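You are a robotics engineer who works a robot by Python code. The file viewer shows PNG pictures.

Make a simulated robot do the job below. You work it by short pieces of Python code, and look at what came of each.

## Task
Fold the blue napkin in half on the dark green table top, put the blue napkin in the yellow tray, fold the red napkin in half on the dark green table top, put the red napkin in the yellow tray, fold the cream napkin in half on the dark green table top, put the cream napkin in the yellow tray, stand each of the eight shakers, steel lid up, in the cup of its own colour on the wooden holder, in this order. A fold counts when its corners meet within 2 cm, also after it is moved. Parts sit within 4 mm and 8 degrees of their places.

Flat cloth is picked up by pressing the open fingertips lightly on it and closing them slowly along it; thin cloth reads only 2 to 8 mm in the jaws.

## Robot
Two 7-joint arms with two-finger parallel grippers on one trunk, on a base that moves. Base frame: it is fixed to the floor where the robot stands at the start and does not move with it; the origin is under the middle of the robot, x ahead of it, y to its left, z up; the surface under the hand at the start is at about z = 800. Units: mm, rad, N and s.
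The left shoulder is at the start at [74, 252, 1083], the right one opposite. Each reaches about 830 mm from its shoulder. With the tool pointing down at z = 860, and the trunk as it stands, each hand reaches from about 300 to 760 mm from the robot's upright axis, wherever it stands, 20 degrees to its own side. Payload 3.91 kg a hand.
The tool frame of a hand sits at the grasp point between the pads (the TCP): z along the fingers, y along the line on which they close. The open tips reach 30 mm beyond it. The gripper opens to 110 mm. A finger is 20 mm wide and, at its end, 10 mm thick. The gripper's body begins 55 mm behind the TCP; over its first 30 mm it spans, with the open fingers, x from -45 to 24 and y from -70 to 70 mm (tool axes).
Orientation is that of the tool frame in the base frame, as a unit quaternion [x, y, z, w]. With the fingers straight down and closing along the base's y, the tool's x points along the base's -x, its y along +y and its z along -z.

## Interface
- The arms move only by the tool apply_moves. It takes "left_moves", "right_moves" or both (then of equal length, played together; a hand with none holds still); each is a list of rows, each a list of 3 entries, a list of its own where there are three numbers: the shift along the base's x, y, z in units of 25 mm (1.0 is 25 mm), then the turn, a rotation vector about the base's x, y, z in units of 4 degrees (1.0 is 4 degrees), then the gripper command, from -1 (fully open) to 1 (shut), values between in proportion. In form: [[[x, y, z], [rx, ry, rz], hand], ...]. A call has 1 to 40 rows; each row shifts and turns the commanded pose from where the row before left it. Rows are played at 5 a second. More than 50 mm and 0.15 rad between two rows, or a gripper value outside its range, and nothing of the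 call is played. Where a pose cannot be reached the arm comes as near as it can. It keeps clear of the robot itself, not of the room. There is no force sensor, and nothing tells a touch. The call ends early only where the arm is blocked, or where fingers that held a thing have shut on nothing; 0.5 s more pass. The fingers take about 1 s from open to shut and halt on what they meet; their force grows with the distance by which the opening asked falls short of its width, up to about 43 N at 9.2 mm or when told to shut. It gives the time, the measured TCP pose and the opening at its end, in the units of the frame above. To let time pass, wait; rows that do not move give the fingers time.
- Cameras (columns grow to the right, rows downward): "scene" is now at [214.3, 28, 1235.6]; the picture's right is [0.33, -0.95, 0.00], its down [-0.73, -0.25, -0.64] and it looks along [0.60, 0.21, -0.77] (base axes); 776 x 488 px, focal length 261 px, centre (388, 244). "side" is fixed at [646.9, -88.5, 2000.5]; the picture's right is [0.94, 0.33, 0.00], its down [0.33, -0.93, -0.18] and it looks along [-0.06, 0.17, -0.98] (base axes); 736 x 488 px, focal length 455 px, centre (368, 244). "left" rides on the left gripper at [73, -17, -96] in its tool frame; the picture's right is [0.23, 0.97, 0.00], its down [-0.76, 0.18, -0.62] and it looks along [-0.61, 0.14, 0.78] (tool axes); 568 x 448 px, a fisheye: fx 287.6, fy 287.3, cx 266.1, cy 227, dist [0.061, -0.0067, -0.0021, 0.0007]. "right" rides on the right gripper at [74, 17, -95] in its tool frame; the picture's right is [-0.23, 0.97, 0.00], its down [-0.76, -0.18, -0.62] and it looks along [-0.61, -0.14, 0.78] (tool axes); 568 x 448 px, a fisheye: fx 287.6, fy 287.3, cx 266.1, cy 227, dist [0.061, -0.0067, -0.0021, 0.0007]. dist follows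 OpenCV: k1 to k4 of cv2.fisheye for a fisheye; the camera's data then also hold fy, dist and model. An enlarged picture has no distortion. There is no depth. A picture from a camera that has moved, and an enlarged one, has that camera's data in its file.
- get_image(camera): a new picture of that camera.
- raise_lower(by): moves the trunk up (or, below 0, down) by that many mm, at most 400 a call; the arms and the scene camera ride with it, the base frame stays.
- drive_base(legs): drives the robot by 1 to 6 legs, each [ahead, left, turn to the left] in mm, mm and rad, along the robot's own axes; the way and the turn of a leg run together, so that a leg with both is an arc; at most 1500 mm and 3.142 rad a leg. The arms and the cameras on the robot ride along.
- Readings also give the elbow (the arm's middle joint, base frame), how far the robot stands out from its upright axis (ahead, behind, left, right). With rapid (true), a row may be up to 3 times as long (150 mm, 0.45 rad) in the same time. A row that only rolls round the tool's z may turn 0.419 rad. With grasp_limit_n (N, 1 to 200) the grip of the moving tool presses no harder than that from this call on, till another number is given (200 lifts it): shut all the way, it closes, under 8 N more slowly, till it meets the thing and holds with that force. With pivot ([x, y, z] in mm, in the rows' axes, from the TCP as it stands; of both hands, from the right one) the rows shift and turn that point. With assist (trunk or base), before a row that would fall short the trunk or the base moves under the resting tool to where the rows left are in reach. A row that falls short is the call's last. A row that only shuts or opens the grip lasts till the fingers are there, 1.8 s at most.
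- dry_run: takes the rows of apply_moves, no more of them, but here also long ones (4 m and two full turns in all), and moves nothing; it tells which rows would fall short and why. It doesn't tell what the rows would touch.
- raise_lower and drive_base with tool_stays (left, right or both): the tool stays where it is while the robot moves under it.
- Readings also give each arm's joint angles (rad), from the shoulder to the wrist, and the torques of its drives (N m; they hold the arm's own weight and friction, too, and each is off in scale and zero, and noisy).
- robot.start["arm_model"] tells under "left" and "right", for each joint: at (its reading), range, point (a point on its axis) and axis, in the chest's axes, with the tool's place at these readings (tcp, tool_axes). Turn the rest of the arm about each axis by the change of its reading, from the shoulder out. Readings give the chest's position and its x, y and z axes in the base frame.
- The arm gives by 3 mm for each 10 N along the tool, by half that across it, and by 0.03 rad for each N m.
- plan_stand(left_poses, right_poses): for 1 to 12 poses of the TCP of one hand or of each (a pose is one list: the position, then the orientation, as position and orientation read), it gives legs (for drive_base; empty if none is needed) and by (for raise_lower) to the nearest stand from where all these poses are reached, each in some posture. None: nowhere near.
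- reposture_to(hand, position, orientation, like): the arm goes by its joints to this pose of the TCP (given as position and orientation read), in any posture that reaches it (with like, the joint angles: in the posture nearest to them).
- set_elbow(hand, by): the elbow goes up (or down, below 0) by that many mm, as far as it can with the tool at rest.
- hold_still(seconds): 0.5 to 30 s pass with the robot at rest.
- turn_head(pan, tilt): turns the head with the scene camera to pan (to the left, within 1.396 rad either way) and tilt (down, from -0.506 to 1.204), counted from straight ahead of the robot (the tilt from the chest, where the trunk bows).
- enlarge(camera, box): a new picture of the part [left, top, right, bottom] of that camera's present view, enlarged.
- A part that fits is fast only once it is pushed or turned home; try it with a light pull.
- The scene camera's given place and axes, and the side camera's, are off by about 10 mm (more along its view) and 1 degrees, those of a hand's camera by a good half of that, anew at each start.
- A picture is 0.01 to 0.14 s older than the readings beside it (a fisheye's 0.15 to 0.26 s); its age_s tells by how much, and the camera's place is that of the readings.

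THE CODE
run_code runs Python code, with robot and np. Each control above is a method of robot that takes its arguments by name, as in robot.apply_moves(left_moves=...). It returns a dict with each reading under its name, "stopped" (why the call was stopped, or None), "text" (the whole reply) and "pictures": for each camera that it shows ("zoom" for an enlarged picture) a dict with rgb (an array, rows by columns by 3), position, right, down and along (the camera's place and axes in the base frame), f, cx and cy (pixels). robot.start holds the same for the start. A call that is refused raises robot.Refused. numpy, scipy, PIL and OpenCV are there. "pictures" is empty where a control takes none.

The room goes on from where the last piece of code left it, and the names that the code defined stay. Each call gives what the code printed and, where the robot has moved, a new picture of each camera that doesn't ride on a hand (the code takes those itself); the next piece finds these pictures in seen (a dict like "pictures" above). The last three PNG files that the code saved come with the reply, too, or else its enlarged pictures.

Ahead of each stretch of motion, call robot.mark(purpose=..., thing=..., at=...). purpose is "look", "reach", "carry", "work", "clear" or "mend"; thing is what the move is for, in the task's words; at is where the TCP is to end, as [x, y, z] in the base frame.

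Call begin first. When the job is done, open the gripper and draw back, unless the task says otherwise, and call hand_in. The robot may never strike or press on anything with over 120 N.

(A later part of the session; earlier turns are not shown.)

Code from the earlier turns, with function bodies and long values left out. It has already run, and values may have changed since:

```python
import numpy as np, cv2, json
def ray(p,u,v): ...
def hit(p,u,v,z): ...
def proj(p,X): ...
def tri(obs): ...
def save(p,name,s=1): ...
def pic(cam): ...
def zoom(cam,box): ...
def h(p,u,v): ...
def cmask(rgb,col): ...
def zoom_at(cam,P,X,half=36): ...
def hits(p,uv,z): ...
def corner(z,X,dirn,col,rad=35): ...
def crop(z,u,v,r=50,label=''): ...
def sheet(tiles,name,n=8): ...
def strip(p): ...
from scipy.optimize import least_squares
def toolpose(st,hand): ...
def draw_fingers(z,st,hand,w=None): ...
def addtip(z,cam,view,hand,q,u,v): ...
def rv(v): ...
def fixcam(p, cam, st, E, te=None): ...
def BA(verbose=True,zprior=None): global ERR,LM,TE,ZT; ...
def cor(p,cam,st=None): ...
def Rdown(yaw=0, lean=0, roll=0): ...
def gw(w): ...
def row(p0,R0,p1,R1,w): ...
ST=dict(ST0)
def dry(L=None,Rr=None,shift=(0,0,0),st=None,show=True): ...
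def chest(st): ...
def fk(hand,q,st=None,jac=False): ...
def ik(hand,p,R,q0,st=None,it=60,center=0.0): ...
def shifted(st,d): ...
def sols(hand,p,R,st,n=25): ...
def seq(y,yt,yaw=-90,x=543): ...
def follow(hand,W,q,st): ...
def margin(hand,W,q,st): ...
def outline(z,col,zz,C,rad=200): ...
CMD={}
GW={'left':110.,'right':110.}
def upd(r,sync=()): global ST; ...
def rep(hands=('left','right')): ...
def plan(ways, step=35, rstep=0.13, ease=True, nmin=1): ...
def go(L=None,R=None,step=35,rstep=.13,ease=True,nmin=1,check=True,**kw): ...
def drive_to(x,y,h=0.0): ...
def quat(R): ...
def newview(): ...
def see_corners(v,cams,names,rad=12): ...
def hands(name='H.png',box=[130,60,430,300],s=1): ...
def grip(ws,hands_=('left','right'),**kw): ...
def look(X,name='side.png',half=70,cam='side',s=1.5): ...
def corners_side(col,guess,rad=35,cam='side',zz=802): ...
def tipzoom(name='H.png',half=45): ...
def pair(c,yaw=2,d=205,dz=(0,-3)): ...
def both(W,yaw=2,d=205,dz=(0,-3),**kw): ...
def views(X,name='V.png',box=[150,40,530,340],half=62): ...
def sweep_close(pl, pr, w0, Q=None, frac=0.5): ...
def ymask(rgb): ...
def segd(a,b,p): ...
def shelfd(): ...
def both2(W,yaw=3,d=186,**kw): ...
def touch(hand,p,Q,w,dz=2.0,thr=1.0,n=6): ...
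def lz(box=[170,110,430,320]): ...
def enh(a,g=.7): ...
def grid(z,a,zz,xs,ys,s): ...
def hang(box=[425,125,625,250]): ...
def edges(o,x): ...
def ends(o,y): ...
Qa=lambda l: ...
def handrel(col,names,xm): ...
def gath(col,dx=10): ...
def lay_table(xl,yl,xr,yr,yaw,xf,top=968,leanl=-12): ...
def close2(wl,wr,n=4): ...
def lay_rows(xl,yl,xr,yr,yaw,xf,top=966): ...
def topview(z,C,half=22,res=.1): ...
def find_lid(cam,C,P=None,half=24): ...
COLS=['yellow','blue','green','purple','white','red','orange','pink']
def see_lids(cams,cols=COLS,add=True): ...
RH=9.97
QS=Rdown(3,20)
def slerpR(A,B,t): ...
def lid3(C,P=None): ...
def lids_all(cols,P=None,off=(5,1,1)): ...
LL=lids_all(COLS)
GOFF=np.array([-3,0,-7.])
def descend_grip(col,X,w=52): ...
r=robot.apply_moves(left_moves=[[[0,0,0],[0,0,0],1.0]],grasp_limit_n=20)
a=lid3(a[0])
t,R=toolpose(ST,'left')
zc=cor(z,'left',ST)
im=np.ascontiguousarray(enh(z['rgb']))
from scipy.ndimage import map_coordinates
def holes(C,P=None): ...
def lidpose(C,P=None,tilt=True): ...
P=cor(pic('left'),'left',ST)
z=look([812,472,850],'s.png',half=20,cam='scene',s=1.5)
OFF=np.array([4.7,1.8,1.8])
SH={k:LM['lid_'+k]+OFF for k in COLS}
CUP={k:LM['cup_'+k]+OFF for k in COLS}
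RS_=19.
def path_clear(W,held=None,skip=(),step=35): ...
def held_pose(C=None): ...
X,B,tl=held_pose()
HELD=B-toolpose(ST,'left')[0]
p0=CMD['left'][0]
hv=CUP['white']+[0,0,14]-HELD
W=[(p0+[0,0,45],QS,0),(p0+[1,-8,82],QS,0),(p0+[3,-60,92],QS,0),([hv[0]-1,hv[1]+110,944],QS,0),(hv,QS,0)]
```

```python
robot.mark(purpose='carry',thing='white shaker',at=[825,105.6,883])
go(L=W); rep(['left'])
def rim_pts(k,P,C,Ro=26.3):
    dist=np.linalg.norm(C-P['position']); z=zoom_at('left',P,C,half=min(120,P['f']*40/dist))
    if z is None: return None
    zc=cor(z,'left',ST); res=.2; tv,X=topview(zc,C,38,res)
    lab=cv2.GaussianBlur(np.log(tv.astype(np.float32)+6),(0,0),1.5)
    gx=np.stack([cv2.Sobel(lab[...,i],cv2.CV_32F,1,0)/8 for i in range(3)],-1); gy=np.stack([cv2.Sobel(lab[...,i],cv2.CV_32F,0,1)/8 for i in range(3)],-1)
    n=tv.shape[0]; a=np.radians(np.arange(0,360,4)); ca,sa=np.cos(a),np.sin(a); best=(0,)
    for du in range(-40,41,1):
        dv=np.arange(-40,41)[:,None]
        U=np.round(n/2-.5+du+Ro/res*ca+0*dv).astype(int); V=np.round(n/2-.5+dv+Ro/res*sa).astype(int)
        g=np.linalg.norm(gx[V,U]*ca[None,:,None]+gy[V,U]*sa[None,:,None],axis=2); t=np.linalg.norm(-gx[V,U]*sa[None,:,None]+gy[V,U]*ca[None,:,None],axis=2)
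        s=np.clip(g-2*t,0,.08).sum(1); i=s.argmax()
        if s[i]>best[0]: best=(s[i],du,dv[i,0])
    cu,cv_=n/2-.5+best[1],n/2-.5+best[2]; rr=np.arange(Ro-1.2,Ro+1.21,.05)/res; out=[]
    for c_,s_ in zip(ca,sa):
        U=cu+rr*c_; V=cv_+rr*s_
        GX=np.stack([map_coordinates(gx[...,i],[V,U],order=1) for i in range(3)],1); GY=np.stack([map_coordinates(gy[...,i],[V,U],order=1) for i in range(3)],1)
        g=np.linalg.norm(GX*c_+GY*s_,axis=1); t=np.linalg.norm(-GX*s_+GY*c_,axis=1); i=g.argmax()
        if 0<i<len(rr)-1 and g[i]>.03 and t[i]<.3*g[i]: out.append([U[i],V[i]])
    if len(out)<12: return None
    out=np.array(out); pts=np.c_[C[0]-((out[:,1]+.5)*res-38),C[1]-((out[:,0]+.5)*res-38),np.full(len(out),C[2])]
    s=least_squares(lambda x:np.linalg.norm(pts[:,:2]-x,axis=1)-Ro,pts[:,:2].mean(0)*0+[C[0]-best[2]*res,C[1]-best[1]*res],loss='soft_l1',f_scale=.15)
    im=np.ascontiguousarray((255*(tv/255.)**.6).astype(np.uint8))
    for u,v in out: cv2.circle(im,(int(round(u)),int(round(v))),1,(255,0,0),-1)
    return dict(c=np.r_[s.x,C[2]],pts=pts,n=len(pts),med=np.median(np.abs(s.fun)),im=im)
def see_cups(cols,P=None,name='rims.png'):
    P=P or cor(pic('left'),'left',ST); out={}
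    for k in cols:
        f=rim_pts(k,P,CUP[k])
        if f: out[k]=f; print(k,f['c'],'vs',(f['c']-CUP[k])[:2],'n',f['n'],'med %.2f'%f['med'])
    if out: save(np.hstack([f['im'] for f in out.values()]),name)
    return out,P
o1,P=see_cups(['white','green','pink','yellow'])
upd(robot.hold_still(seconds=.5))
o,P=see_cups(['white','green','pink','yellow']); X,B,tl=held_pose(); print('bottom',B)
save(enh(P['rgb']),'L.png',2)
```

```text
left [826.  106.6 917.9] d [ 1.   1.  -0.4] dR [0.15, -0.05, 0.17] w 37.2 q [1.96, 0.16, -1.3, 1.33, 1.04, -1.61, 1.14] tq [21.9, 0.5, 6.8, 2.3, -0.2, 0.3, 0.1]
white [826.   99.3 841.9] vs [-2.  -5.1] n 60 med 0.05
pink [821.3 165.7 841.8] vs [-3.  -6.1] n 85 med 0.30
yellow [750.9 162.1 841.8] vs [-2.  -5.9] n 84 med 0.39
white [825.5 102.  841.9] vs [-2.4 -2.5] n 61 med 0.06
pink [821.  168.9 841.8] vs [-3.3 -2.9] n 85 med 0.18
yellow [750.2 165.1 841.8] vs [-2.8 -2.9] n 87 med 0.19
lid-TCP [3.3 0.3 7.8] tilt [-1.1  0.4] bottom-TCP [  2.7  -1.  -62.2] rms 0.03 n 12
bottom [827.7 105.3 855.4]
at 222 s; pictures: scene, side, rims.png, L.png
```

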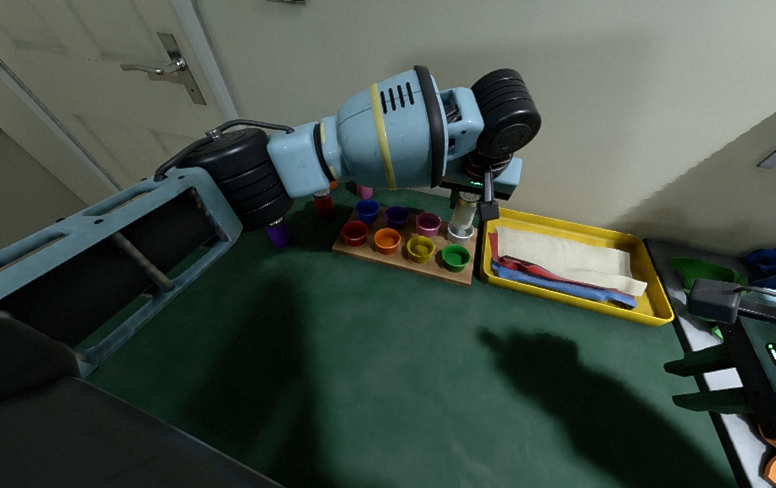

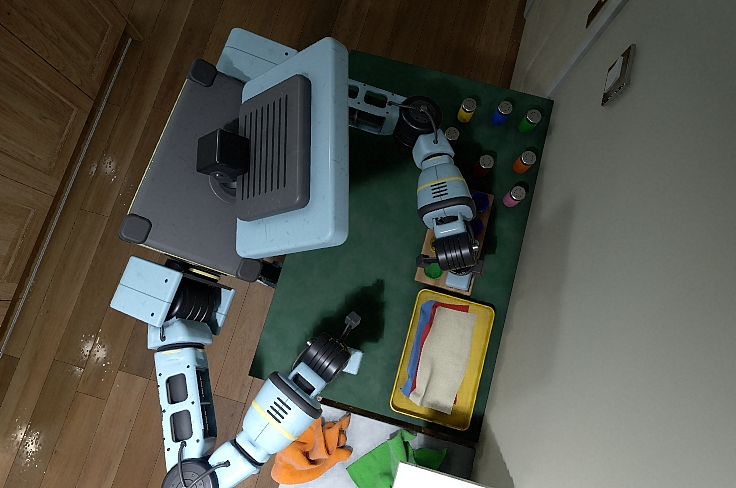

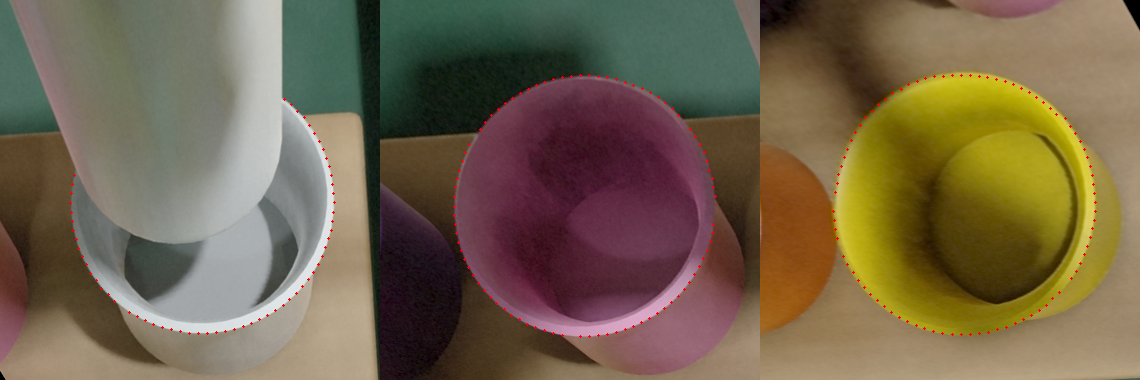

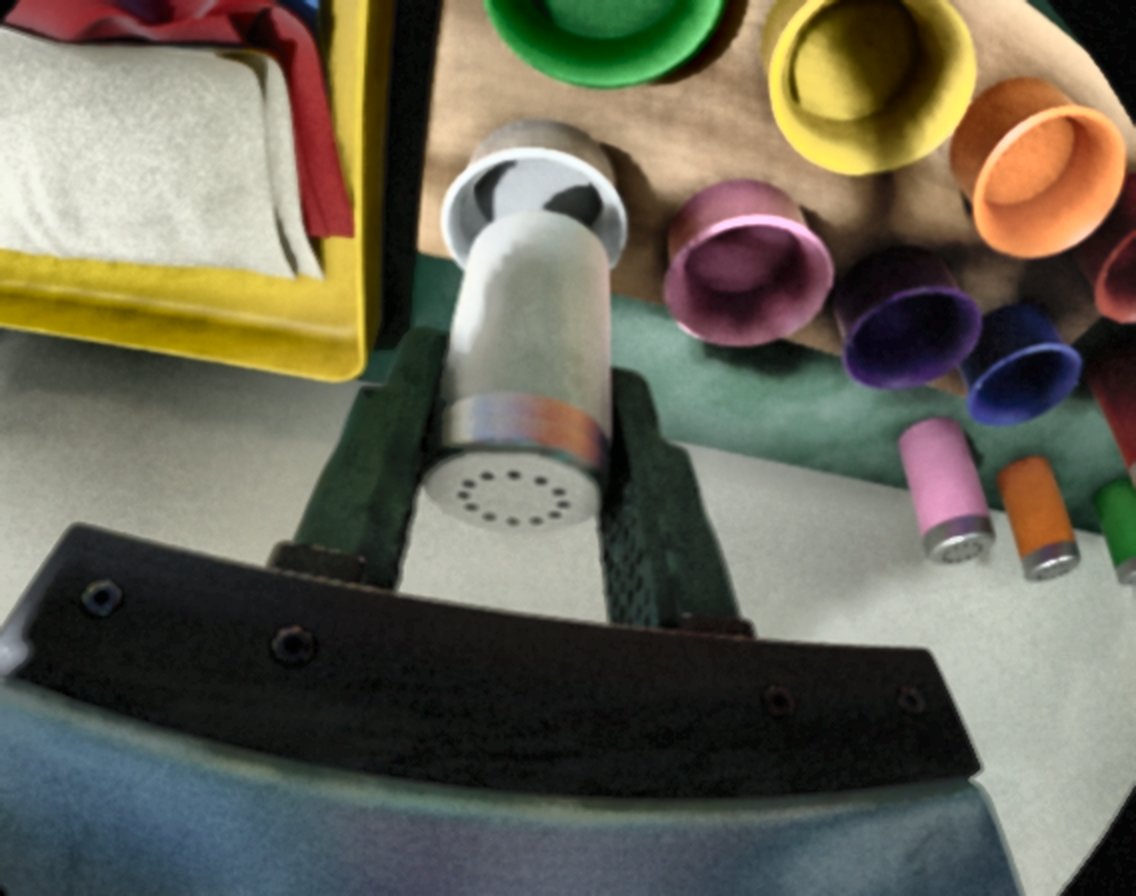

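```python
def fit_holder(o,P,k0):
    # common scale of the cup pattern about the camera gives the rim's height
    cam=P['position']; ks=[k for k in o if o[k]['n']>=35 and o[k]['med']<.5]
    def res(x):
        r=[]; c,s=np.cos(x[3]),np.sin(x[3])
        for k in ks:
            q=o[k]['pts']; q=cam+(q-cam)*((x[2]-cam[2])/(q[:,2:3]-cam[2])); d=(LM['cup_'+k]-LM['cup_'+k0])[:2]
            r.append(np.linalg.norm(q[:,:2]-x[:2]-[c*d[0]-s*d[1],s*d[0]+c*d[1]],axis=1)-26.3)
        r.append([x[3]/.01*.3]); return np.concatenate(r)
    s=least_squares(res,np.r_[CUP[k0],0],loss='soft_l1',f_scale=.2); z=s.x[2]
    q=o[k0]['pts']; q=cam+(q-cam)*((z-cam[2])/(q[:,2:3]-cam[2]))
    s1=least_squares(lambda x:np.linalg.norm(q[:,:2]-x,axis=1)-26.3,s.x[:2],loss='soft_l1',f_scale=.15)
    print('holder fit',ks,s.x[:3],'turn %.2f'%np.degrees(s.x[3]),'own rim',s1.x,'med %.2f'%np.median(np.abs(s.fun)))
    return np.r_[s1.x,z]
C=fit_holder(o,P,'white')
def lower_in(col,C,B):
    p0=CMD['left'][0]; d=C-[0,0,21]-B; e=p0+d
    robot.mark(purpose='carry',thing=col+' shaker',at=[float(v) for v in np.round(e,1)])
    go(L=[(p0+[d[0],d[1],-9],QS,0),(e,QS,0)],step=10); upd(robot.hold_still(seconds=.5)); rep(['left'])
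    X,B2,tl=held_pose(); print('bottom now',B2,'rel. floor centre',B2-C+[0,0,21]); return X
X=lower_in('white',C,B)
p=pic('left'); save(enh(p['rgb']),'L.png',2)
```

```text
holder fit ['white', 'pink', 'yellow'] [825.5 102.1 841.1] turn 0.23 own rim [825.9 102. ] med 0.15
left [823.6 103.2 884.5] d [0.4 0.9 1.4] dR [0.04, -0.17, 0.15] w 37.2 q [1.9, 0.16, -1.32, 1.33, 1.0, -1.57, 1.15] tq [20.4, 0.2, 5.5, 2.0, 0.1, 0.1, 0.1]
lid-TCP [3.2 0.2 7.5] tilt [-0.9  0.4] bottom-TCP [  2.7  -1.  -62.4] rms 0.02 n 12
bottom now [826.3 102.2 822.1] rel. floor centre [0.4 0.2 1.9]
at 224 s; pictures: scene, side, L.png
```

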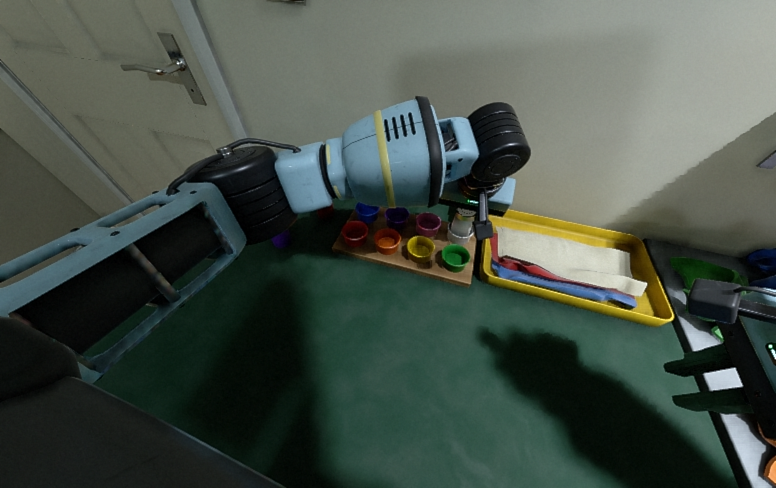

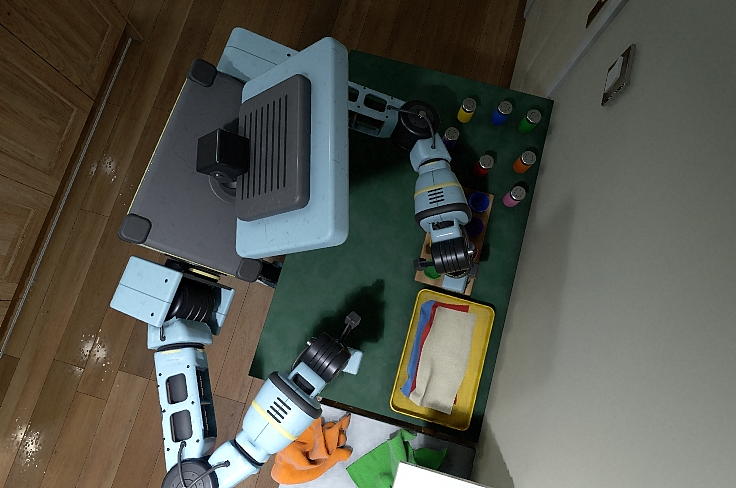

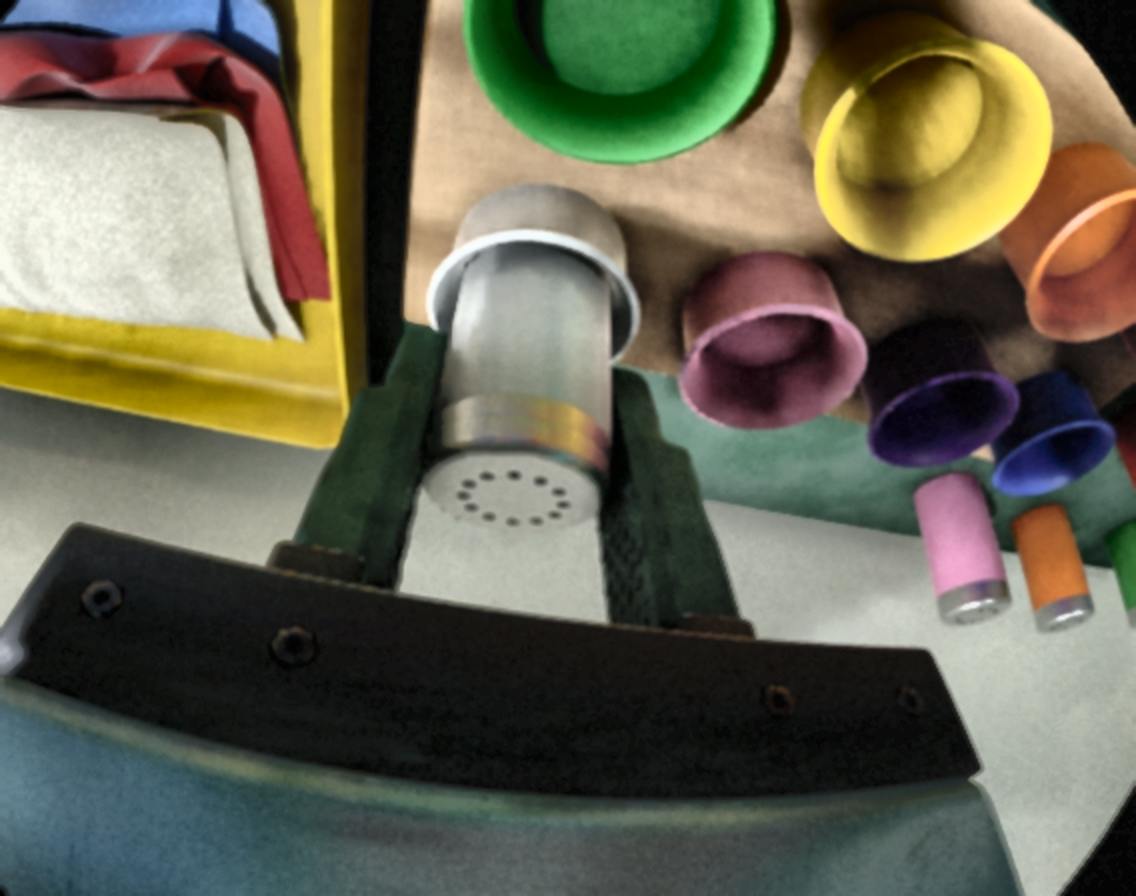

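```python
def release(col,X):
    p0=CMD['left'][0]
    robot.mark(purpose='clear',thing=col+' shaker',at=[float(v) for v in np.round(p0+[0,0,55],1)])
    r=upd(robot.apply_moves(left_moves=[[[0,0,0],[0,0,0],gw(52)]])); GW['left']=52; rep(['left'])
    Y,tl,rms,n=lidpose(X); print(col,'lid after release',Y,'moved',Y-X,'tilt',tl); SH[col]=Y; return Y,tl
Y,tl=release('white',X)
def to_next_way(col,zc=938):
    p0=CMD['left'][0]; hv=SH[col]+GOFF+[0,0,55]; d=hv-p0; u=np.r_[d[:2]/np.linalg.norm(d[:2]),0]
    return [(p0+[0,0,32],QS,52),(np.r_[p0[:2]+u[:2]*6,zc],QS,52),(np.r_[p0[:2]+u[:2]*55,zc+6],QS,52),(np.r_[hv[:2]-u[:2]*55,zc-2],QS,52),(hv,QS,52)]
W=to_next_way('pink'); print(path_clear(W,skip=['white']),path_clear(W))
```

```text
left [823.6 103.2 883.1] d [0.4 0.9 0. ] dR [0.04, -0.17, 0.15] w 52.3 q [1.9, 0.16, -1.32, 1.33, 1.0, -1.57, 1.15] tq [21.6, 0.5, 6.5, 2.5, -0.2, 0.3, 0.1]
white lid after release [827.  103.  891.9] moved [ 0.1 -0.3 -0.1] tilt [-0.6  0.5]
((np.float64(14.3), 'cup_white', 'hand', array([823., 102., 888.])), 11) ((np.float64(6.1), 'white', 'hand', array([823., 102., 904.])), 11)
at 224 s; pictures: scene, side, 707_zoom.png, 708_zoom.png
```

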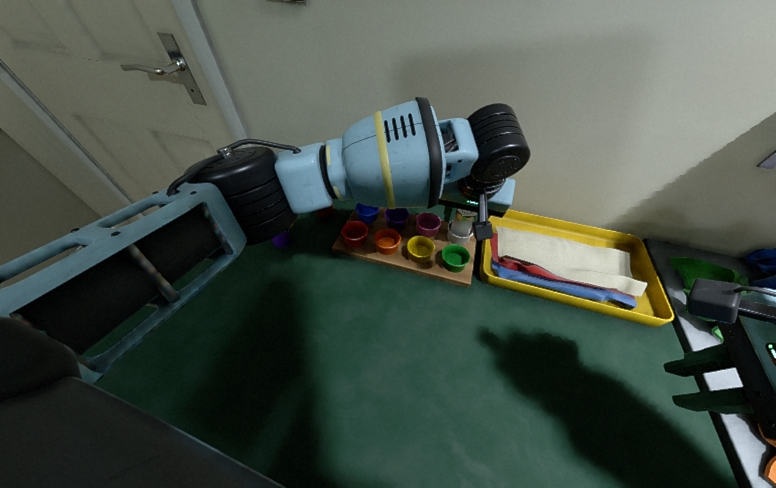

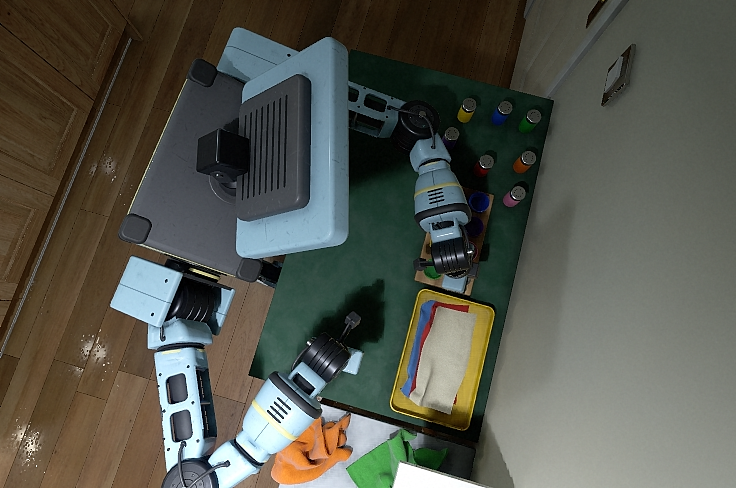

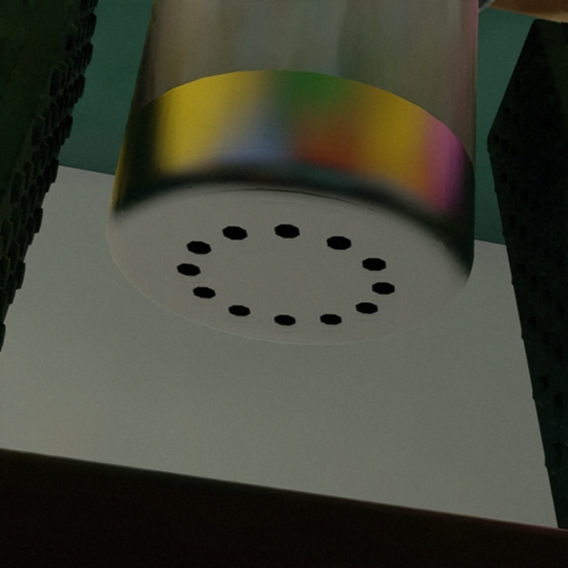

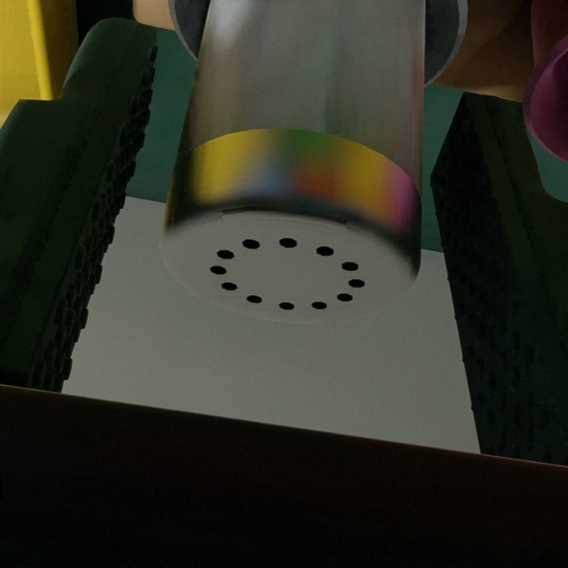

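```python
def hover_pick(col,W):
    robot.mark(purpose='reach',thing=col+' shaker',at=[float(v) for v in np.round(SH[col]+GOFF,1)])
    go(L=W); upd(robot.hold_still(seconds=.5)); rep(['left'])
    X,tl,rms,n=lidpose(SH[col]); print(col,'lid',X,'vs expected',X-SH[col],'tilt',tl,'rms %.2f n %d'%(rms,n))
    if n<10 or rms>.3 or np.abs(X-SH[col]).max()>6: raise RuntimeError('lid doubtful')
    SH[col]=X; return X
def pick(col,X):
    lag=toolpose(ST,'left')[0]-CMD['left'][0]; g=X+GOFF-np.r_[lag[:2]*.7,0]
    go(L=[(g+[0,0,40],QS,52),(g,QS,52)],step=20); rep(['left'])
    r=upd(robot.apply_moves(left_moves=[[[0,0,0],[0,0,0],1.0]],grasp_limit_n=20)); GW['left']=0; rep(['left'])
    if not 35<ST['left_gripper_width']<39.5: raise RuntimeError('width')
    X,B,tl=held_pose(); return B-toolpose(ST,'left')[0]
X=hover_pick('pink',W)
HELD=pick('pink',X)
p=pic('left'); save(enh(p['rgb']),'L.png',1.5)
```

```text
left [897.1 352.8 920.3] d [ 0.1  1.4 -0.6] dR [0.05, -0.39, 0.15] w 52.3 q [1.93, 0.57, -1.2, 1.23, 1.13, -1.48, 0.64] tq [22.3, 2.2, 6.4, 2.2, -0.0, 0.3, 0.1]
pink lid [900.  349.8 872.4] vs expected [-0.  -1.6 -0.4] tilt [-0.6  0.2] rms 0.02 n 12
left [897.1 350.3 864.9] d [ 0.2  1.5 -0.5] dR [-0.08, 0.08, 0.13] w 52.3 q [1.86, 0.57, -1.23, 1.21, 1.11, -1.38, 0.65] tq [22.1, 2.6, 6.2, 2.5, -0.1, 0.4, 0.2]
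left [897.1 350.5 865. ] d [ 0.2  1.7 -0.4] dR [-0.08, 0.08, 0.13] w 37.2 q [1.86, 0.57, -1.23, 1.21, 1.11, -1.39, 0.65] tq [22.3, 2.5, 6.0, 2.4, -0.0, 0.3, 0.1]
lid-TCP [ 3.2 -0.3  7.3] tilt [-0.6  0.2] bottom-TCP [  2.9  -1.1 -62.7] rms 0.02 n 12
at 230 s; pictures: scene, side, L.png
```

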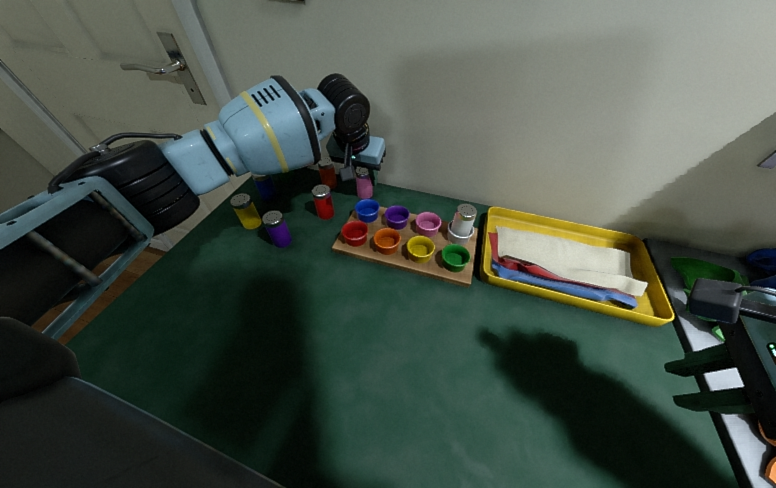

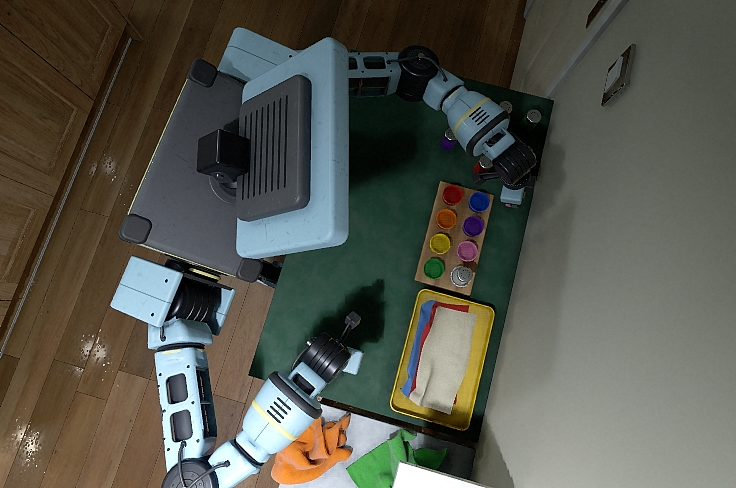

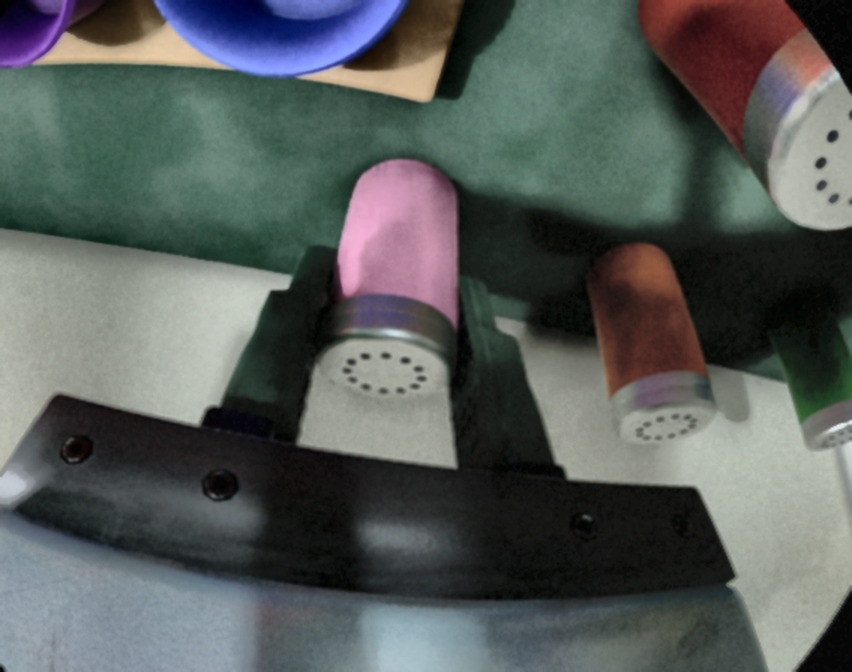

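```python
for k in COLS: CUP[k]=LM['cup_'+k]+[2.7,-.5,1.1]
LAG=np.array([.5,1.0,-.4])
def hover_cup(col,W,others):
    robot.mark(purpose='carry',thing=col+' shaker',at=[float(v) for v in np.round(W[-1][0]-[0,0,34],1)])
    go(L=W); upd(robot.hold_still(seconds=.5)); rep(['left'])
    o,P=see_cups([col]+others); C=fit_holder(o,P,col); X,B,tl=held_pose(); print('cup',C,'bottom-cup',B-C)
    if o[col]['n']<35 or o[col]['med']>.4 or np.abs(C-CUP[col]).max()>5 or np.abs(tl).max()>3: raise RuntimeError('cup doubtful')
    return C,B
def lower_in(col,C,B):
    p0=CMD['left'][0]; d=C-[0,0,20]-B; e=p0+d
    go(L=[(p0+[d[0],d[1],-9],QS,0),(e,QS,0)],step=12); upd(robot.hold_still(seconds=.5)); rep(['left'])
    X,B2,tl=held_pose(); r=B2-C+[0,0,20]; print('bottom now',B2,'rel. floor centre',r)
    if abs(r[2])>2.5 or np.hypot(*r[:2])>2.5 or np.abs(tl).max()>3: raise RuntimeError('not seated')
    return X
p0=CMD['left'][0]; hv=CUP['pink']+[0,0,14]-HELD-LAG
W=[(p0+[0,0,30],QS,0),(p0+[-6,-16,58],QS,0),(hv+[18,48,8],QS,0),(hv,QS,0)]
cl=path_clear(W,'pink'); print(cl); assert cl[0][0]>9
C,B=hover_cup('pink',W,['purple','green','orange'])
X=lower_in('pink',C,B)
p=pic('left'); save(enh(p['rgb']),'L.png',1.5)
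```

```text
((np.float64(14.4), 'cup_pink', 'held', array([819., 170., 918.])), 9)
left [819.4 170.6 917.7] d [ 0.6  1.  -0.6] dR [0.04, 0.08, 0.15] w 37.2 q [1.92, 0.34, -1.25, 1.49, 1.06, -1.64, 1.11] tq [21.9, 0.6, 7.1, 1.6, -0.2, 0.2, 0.1]
pink [822.5 169.9 841.1] vs [0.3 0.4] n 59 med 0.16
purple [818.1 237.3 841.1] vs [-0.4  0.3] n 83 med 0.17
orange [746.9 233.5 841.2] vs [-0.5 -0. ] n 82 med 0.12
holder fit ['pink', 'purple', 'orange'] [822.3 169.9 841.1] turn 0.38 own rim [822.6 169.9] med 0.17
lid-TCP [ 3.2 -0.1  7.4] tilt [-0.6  0.3] bottom-TCP [  2.8  -0.8 -62.6] rms 0.03 n 12
cup [822.6 169.9 841.1] bottom-cup [-0.3 -0.1 14.1]
left [819.6 170.9 884.8] d [0.5 1.2 0.6] dR [0.04, 0.08, 0.15] w 37.2 q [1.88, 0.35, -1.3, 1.49, 1.03, -1.58, 1.12] tq [20.1, -0.1, 5.9, 2.1, 0.1, 0.2, 0.1]
lid-TCP [3.5 0.1 7.5] tilt [-0.6  0.4] bottom-TCP [  3.   -0.6 -62.5] rms 0.03 n 12
bottom now [822.6 170.3 822.3] rel. floor centre [0.1 0.4 1.2]
at 234 s; pictures: scene, side, rims.png, L.png
```

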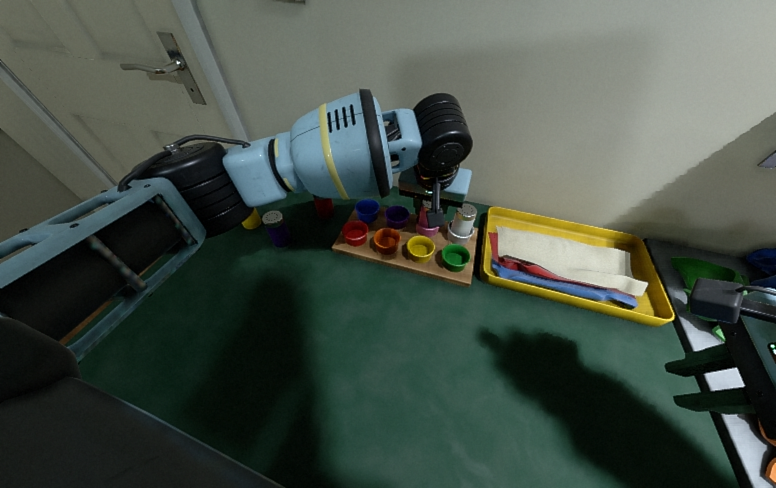

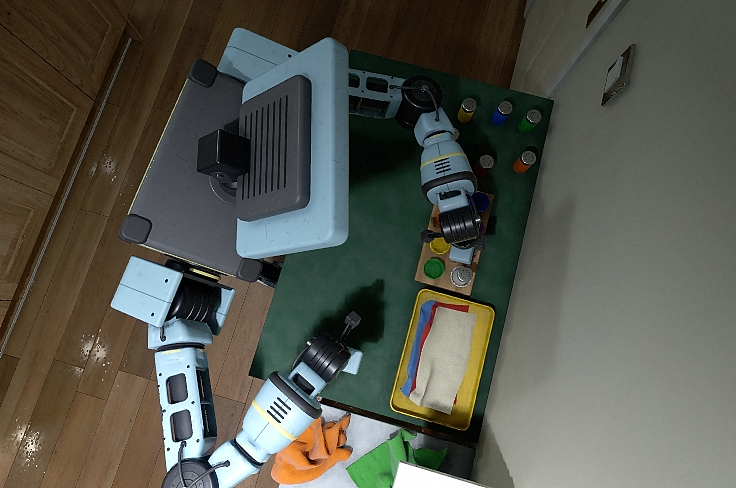

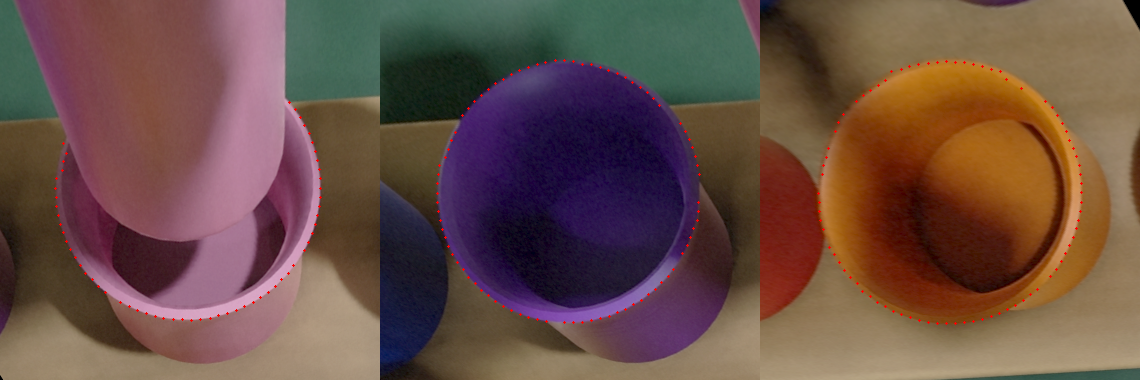

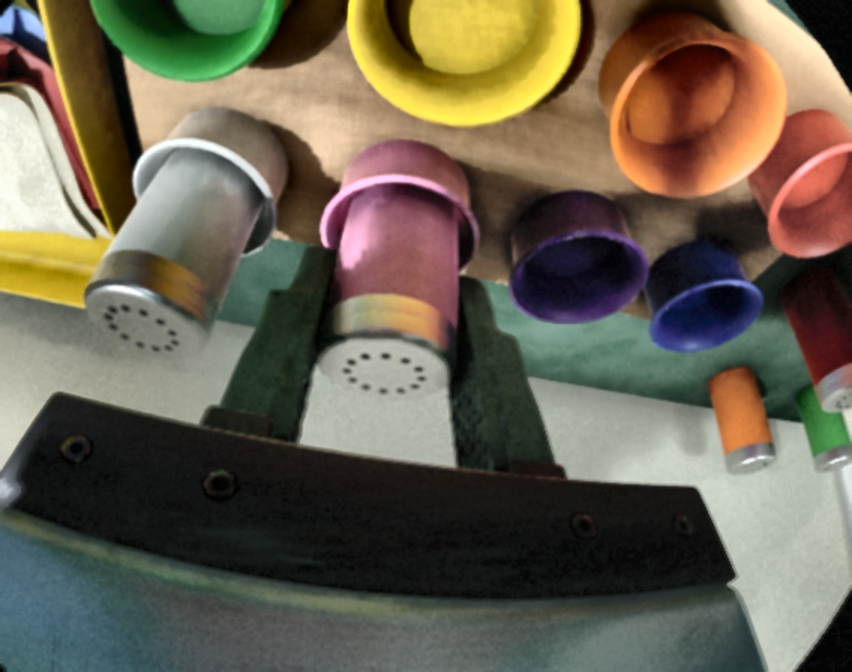

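```python
Y,tl=release('pink',X)
W=to_next_way('purple'); cl=path_clear(W,skip=['pink','white']); print(cl,path_clear(W)); assert cl[0][0]>9 and path_clear(W)[0][0]>4.5
X=hover_pick('purple',W)
HELD=pick('purple',X)
p=pic('left'); save(enh(p['rgb']),'L.png',1.5)
```

```text
left [819.4 171.  883.2] d [ 0.3  1.3 -1. ] dR [0.03, 0.19, 0.15] w 52.3 q [1.88, 0.35, -1.3, 1.49, 1.03, -1.57, 1.12] tq [21.4, 1.1, 6.9, 2.1, -0.2, 0.2, 0.1]
pink lid after release [823.4 171.  892. ] moved [ 0.3 -0.  -0.3] tilt [-0.6  0.4]
((np.float64(16.0), 'cup_pink', 'hand', array([819., 170., 889.])), 13) ((np.float64(5.6), 'pink', 'hand', array([819., 170., 904.])), 13)
left [690.9 452.2 920.7] d [ 0.3  0.9 -0.2] dR [0.18, -0.28, 0.06] w 52.3 q [1.73, 1.27, -1.08, 2.1, 1.28, -1.49, 0.85] tq [13.5, 5.0, 6.9, 0.5, -0.1, 0.2, 0.1]
purple lid [692.7 451.1 872.8] vs expected [-0.9 -0.2 -0.1] tilt [-0.4  0.1] rms 0.02 n 12
left [689.7 451.5 865.7] d [ 0.2  1.1 -0.1] dR [0.27, -0.27, 0.19] w 52.3 q [1.61, 1.27, -1.13, 2.1, 1.17, -1.37, 0.87] tq [12.3, 7.5, 6.9, 1.6, -0.1, 0.2, 0.2]
left [689.4 451.4 865.6] d [-0.1  1.  -0.2] dR [0.16, -0.39, 0.17] w 37.4 q [1.61, 1.27, -1.13, 2.1, 1.17, -1.37, 0.87] tq [12.8, 7.2, 7.0, 1.3, -0.1, 0.3, 0.1]
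lid-TCP [3.7 0.1 7.1] tilt [-0.4  0.2] bottom-TCP [  3.5  -0.3 -62.9] rms 0.02 n 12
at 241 s; pictures: scene, side, L.png
```

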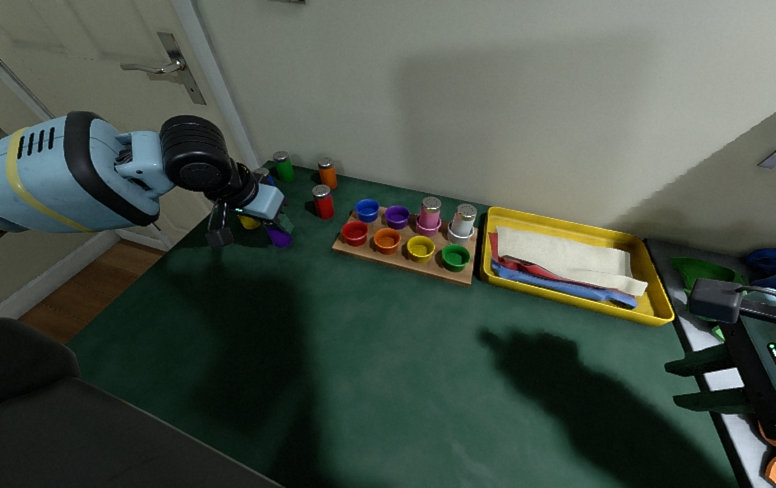

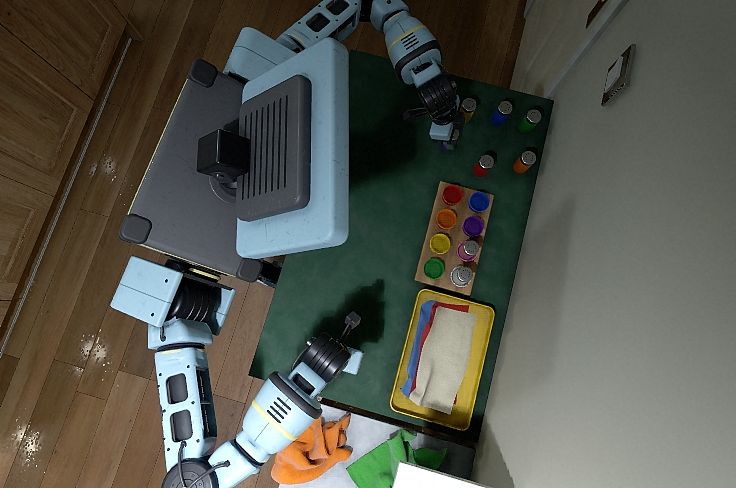

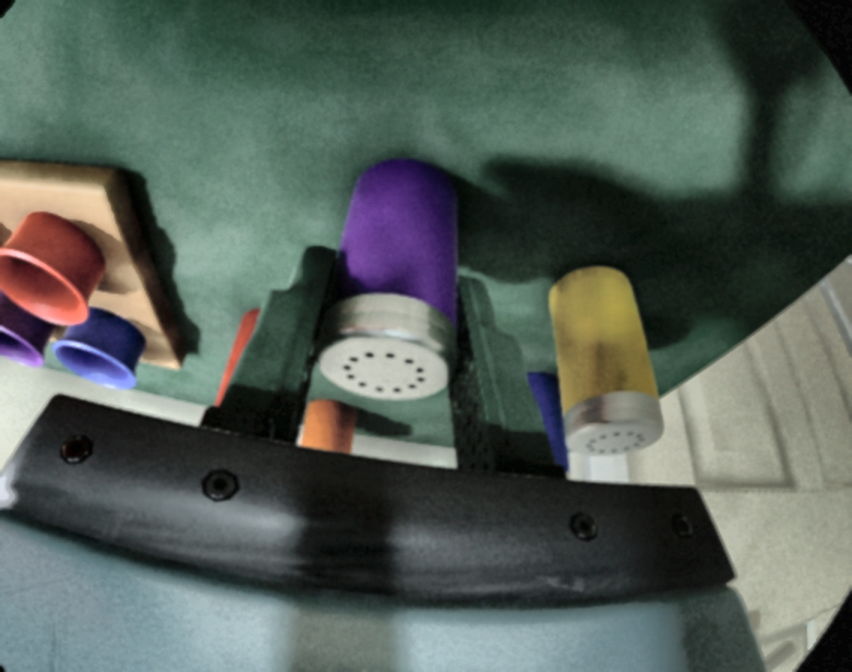

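```python
for k in COLS: CUP[k]=LM['cup_'+k]+[2.9,0.,1.1]
def carry_way(col,zc=None):
    p0=CMD['left'][0]; hv=CUP[col]+[0,0,14]-HELD-LAG; d=hv-p0; u=np.r_[d[:2]/np.linalg.norm(d[:2]),0]
    if zc is None: return [(p0+[0,0,26],QS,0),(p0+u*26+[0,0,54],QS,0),(hv-u*55+[0,0,9],QS,0),(hv,QS,0)]
    h=zc-p0[2]
    return [(p0+[0,0,h*.5],QS,0),(p0+u*10+[0,0,h*.88],QS,0),(p0+u*62+[0,0,h],QS,0),(np.r_[(hv-u*70)[:2],zc-6],QS,0),(hv,QS,0)]
W=carry_way('purple'); cl=path_clear(W,'purple'); print(cl); assert cl[0][0]>9
C,B=hover_cup('purple',W,['blue','yellow','red'])
X=lower_in('purple',C,B)
p=pic('left'); save(enh(p['rgb']),'L.png',1.5)
```

```text
((np.float64(14.4), 'cup_purple', 'held', array([815., 237., 918.])), 10)
left [815.  237.8 918. ] d [ 0.3  0.9 -0.4] dR [0.04, -0.05, 0.15] w 37.2 q [1.9, 0.52, -1.23, 1.61, 1.09, -1.62, 1.04] tq [20.8, 1.8, 7.2, 1.9, -0.2, 0.3, 0.1]
purple [819.4 238.  841.1] vs [0.7 0.5] n 60 med 0.12
blue [815.2 305.5 841.2] vs [-0.2  0.4] n 85 med 0.11
red [743.8 301.6 841.1] vs [ 0.1 -0. ] n 79 med 0.09
holder fit ['purple', 'blue', 'red'] [819.3 238.1 841. ] turn 0.46 own rim [819.5 238.1] med 0.12
lid-TCP [3.6 0.1 7.1] tilt [-0.6  0.4] bottom-TCP [  3.2  -0.6 -62.9] rms 0.01 n 12
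cup [819.5 238.1 841. ] bottom-cup [-1.3 -0.9 14.1]
left [816.5 239.  885.1] d [0.5 1.2 0.8] dR [0.04, -0.17, 0.15] w 37.2 q [1.84, 0.52, -1.25, 1.6, 1.04, -1.57, 1.04] tq [19.6, 1.4, 6.0, 2.2, 0.2, 0.2, 0.1]
lid-TCP [3.8 0.1 7.3] tilt [-0.6  0.4] bottom-TCP [  3.4  -0.6 -62.7] rms 0.02 n 12
bottom now [819.9 238.4 822.4] rel. floor centre [0.4 0.4 1.4]
at 245 s; pictures: scene, side, rims.png, L.png
```

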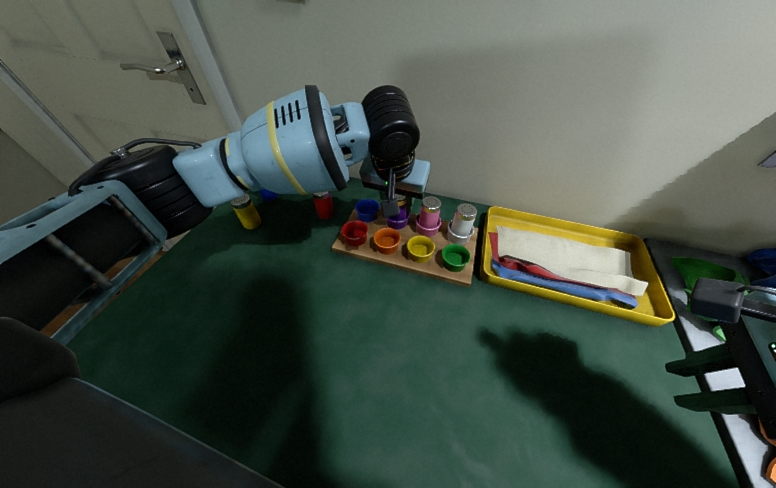

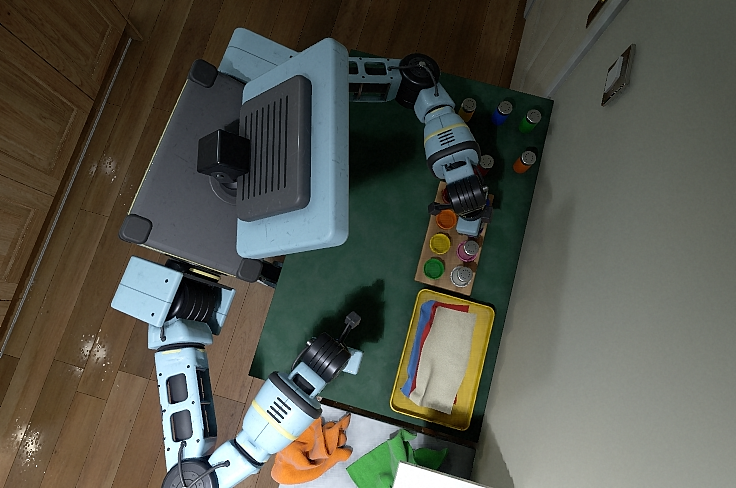

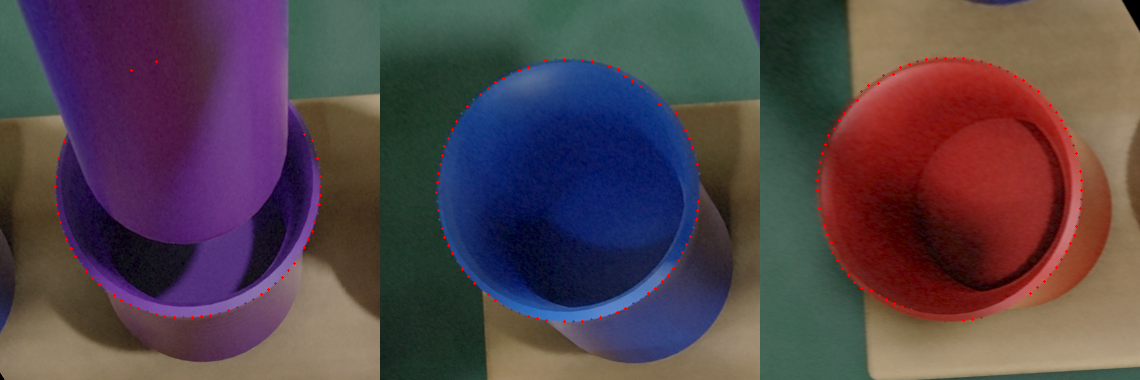

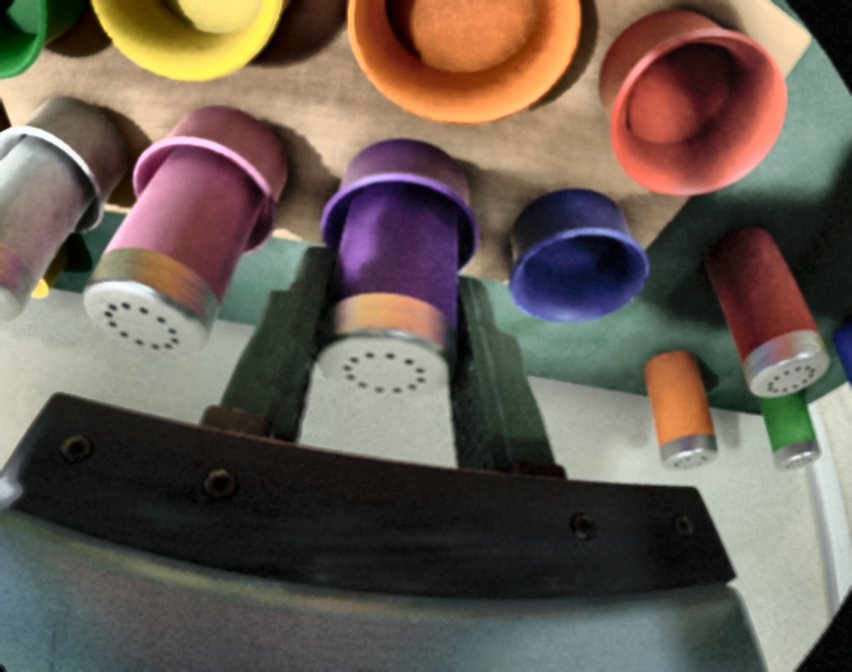

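```python
Ps=cor(pic('scene'),'scene',ST)
for nm,(u,v) in dict(handle_root=(175,68),handle_end=(122,67),frame=(215,130)).items():
    o_,d_=ray(Ps,u,v); print(nm,[np.round(o_+d_*(x-o_[0])/d_[0]) for x in(860,920)])
for k in('blue','green','orange'):
    q,e,pts=ik('left',SH[k]+GOFF,QS,ST['left_joint angles']); print(k,round(e,1),'elbow',pts[3],'wrist',pts[5],pts[6])
Y,tl=release('purple',X)
W=to_next_way('blue'); cl=path_clear(W,skip=['pink','purple']); print(cl,path_clear(W)); assert cl[0][0]>9 and path_clear(W)[0][0]>4.5
X=hover_pick('blue',W)
HELD=pick('blue',X)
p=pic('left'); save(enh(p['rgb']),'L.png',1.5)
```

```text
handle_root [array([ 860.,  748., 1037.]), array([ 920.,  835., 1011.])]
handle_end [array([ 860.,  919., 1019.]), array([ 920., 1030.,  991.])]
frame [array([860., 722., 911.]), array([920., 805., 868.])]
blue 0.0 elbow [ 435.1  626.5 1030.5] wrist [ 737.5  566.5 1044.4] [756.3 566.5 992.7]
green 0.1 elbow [ 507.8  570.7 1029.5] wrist [ 816.   567.3 1044.4] [834.8 567.3 992.7]
orange 0.2 elbow [ 536.5  535.5 1023. ] wrist [ 832.7  451.6 1044.4] [851.5 451.6 992.7]
left [816.1 239.1 883.4] d [ 0.1  1.3 -0.9] dR [0.04, -0.05, 0.15] w 52.3 q [1.84, 0.52, -1.25, 1.6, 1.04, -1.57, 1.04] tq [20.2, 2.0, 7.0, 2.3, -0.2, 0.3, 0.2]
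purple lid after release [819.9 239.2 892.2] moved [-0.4  0.1 -0.2] tilt [-0.6  0.3]
((np.float64(16.0), 'cup_purple', 'hand', array([816., 238., 889.])), 14) ((np.float64(5.4), 'purple', 'hand', array([816., 238., 904.])), 14)
left [802.6 567.7 920. ] d [ 0.1  1.2 -0.8] dR [-0.05, -0.06, 0.02] w 52.3 q [1.81, 1.12, -1.1, 1.46, 1.32, -1.42, 0.34] tq [17.0, 5.4, 7.3, 1.6, 0.0, 0.3, 0.1]
blue lid [805.9 566.6 873.3] vs expected [0.5 0.1 0.4] tilt [-0.5 -0.1] rms 0.03 n 12
left [803.4 567.  865.3] d [ 0.6  1.3 -1. ] dR [-0.07, -0.06, 0.13] w 52.3 q [1.7, 1.11, -1.11, 1.45, 1.28, -1.3, 0.35] tq [16.4, 7.4, 7.2, 1.7, 0.0, 0.3, 0.1]
left [803.3 567.  865.5] d [ 0.5  1.3 -0.8] dR [-0.07, -0.06, 0.13] w 37.2 q [1.7, 1.11, -1.11, 1.45, 1.28, -1.3, 0.35] tq [16.6, 6.7, 7.1, 1.6, 0.0, 0.3, 0.1]
lid-TCP [ 2.9 -0.   7.5] tilt [-0.5 -0. ] bottom-TCP [  3.   -0.7 -62.5] rms 0.02 n 12
at 252 s; pictures: scene, side, L.png
```

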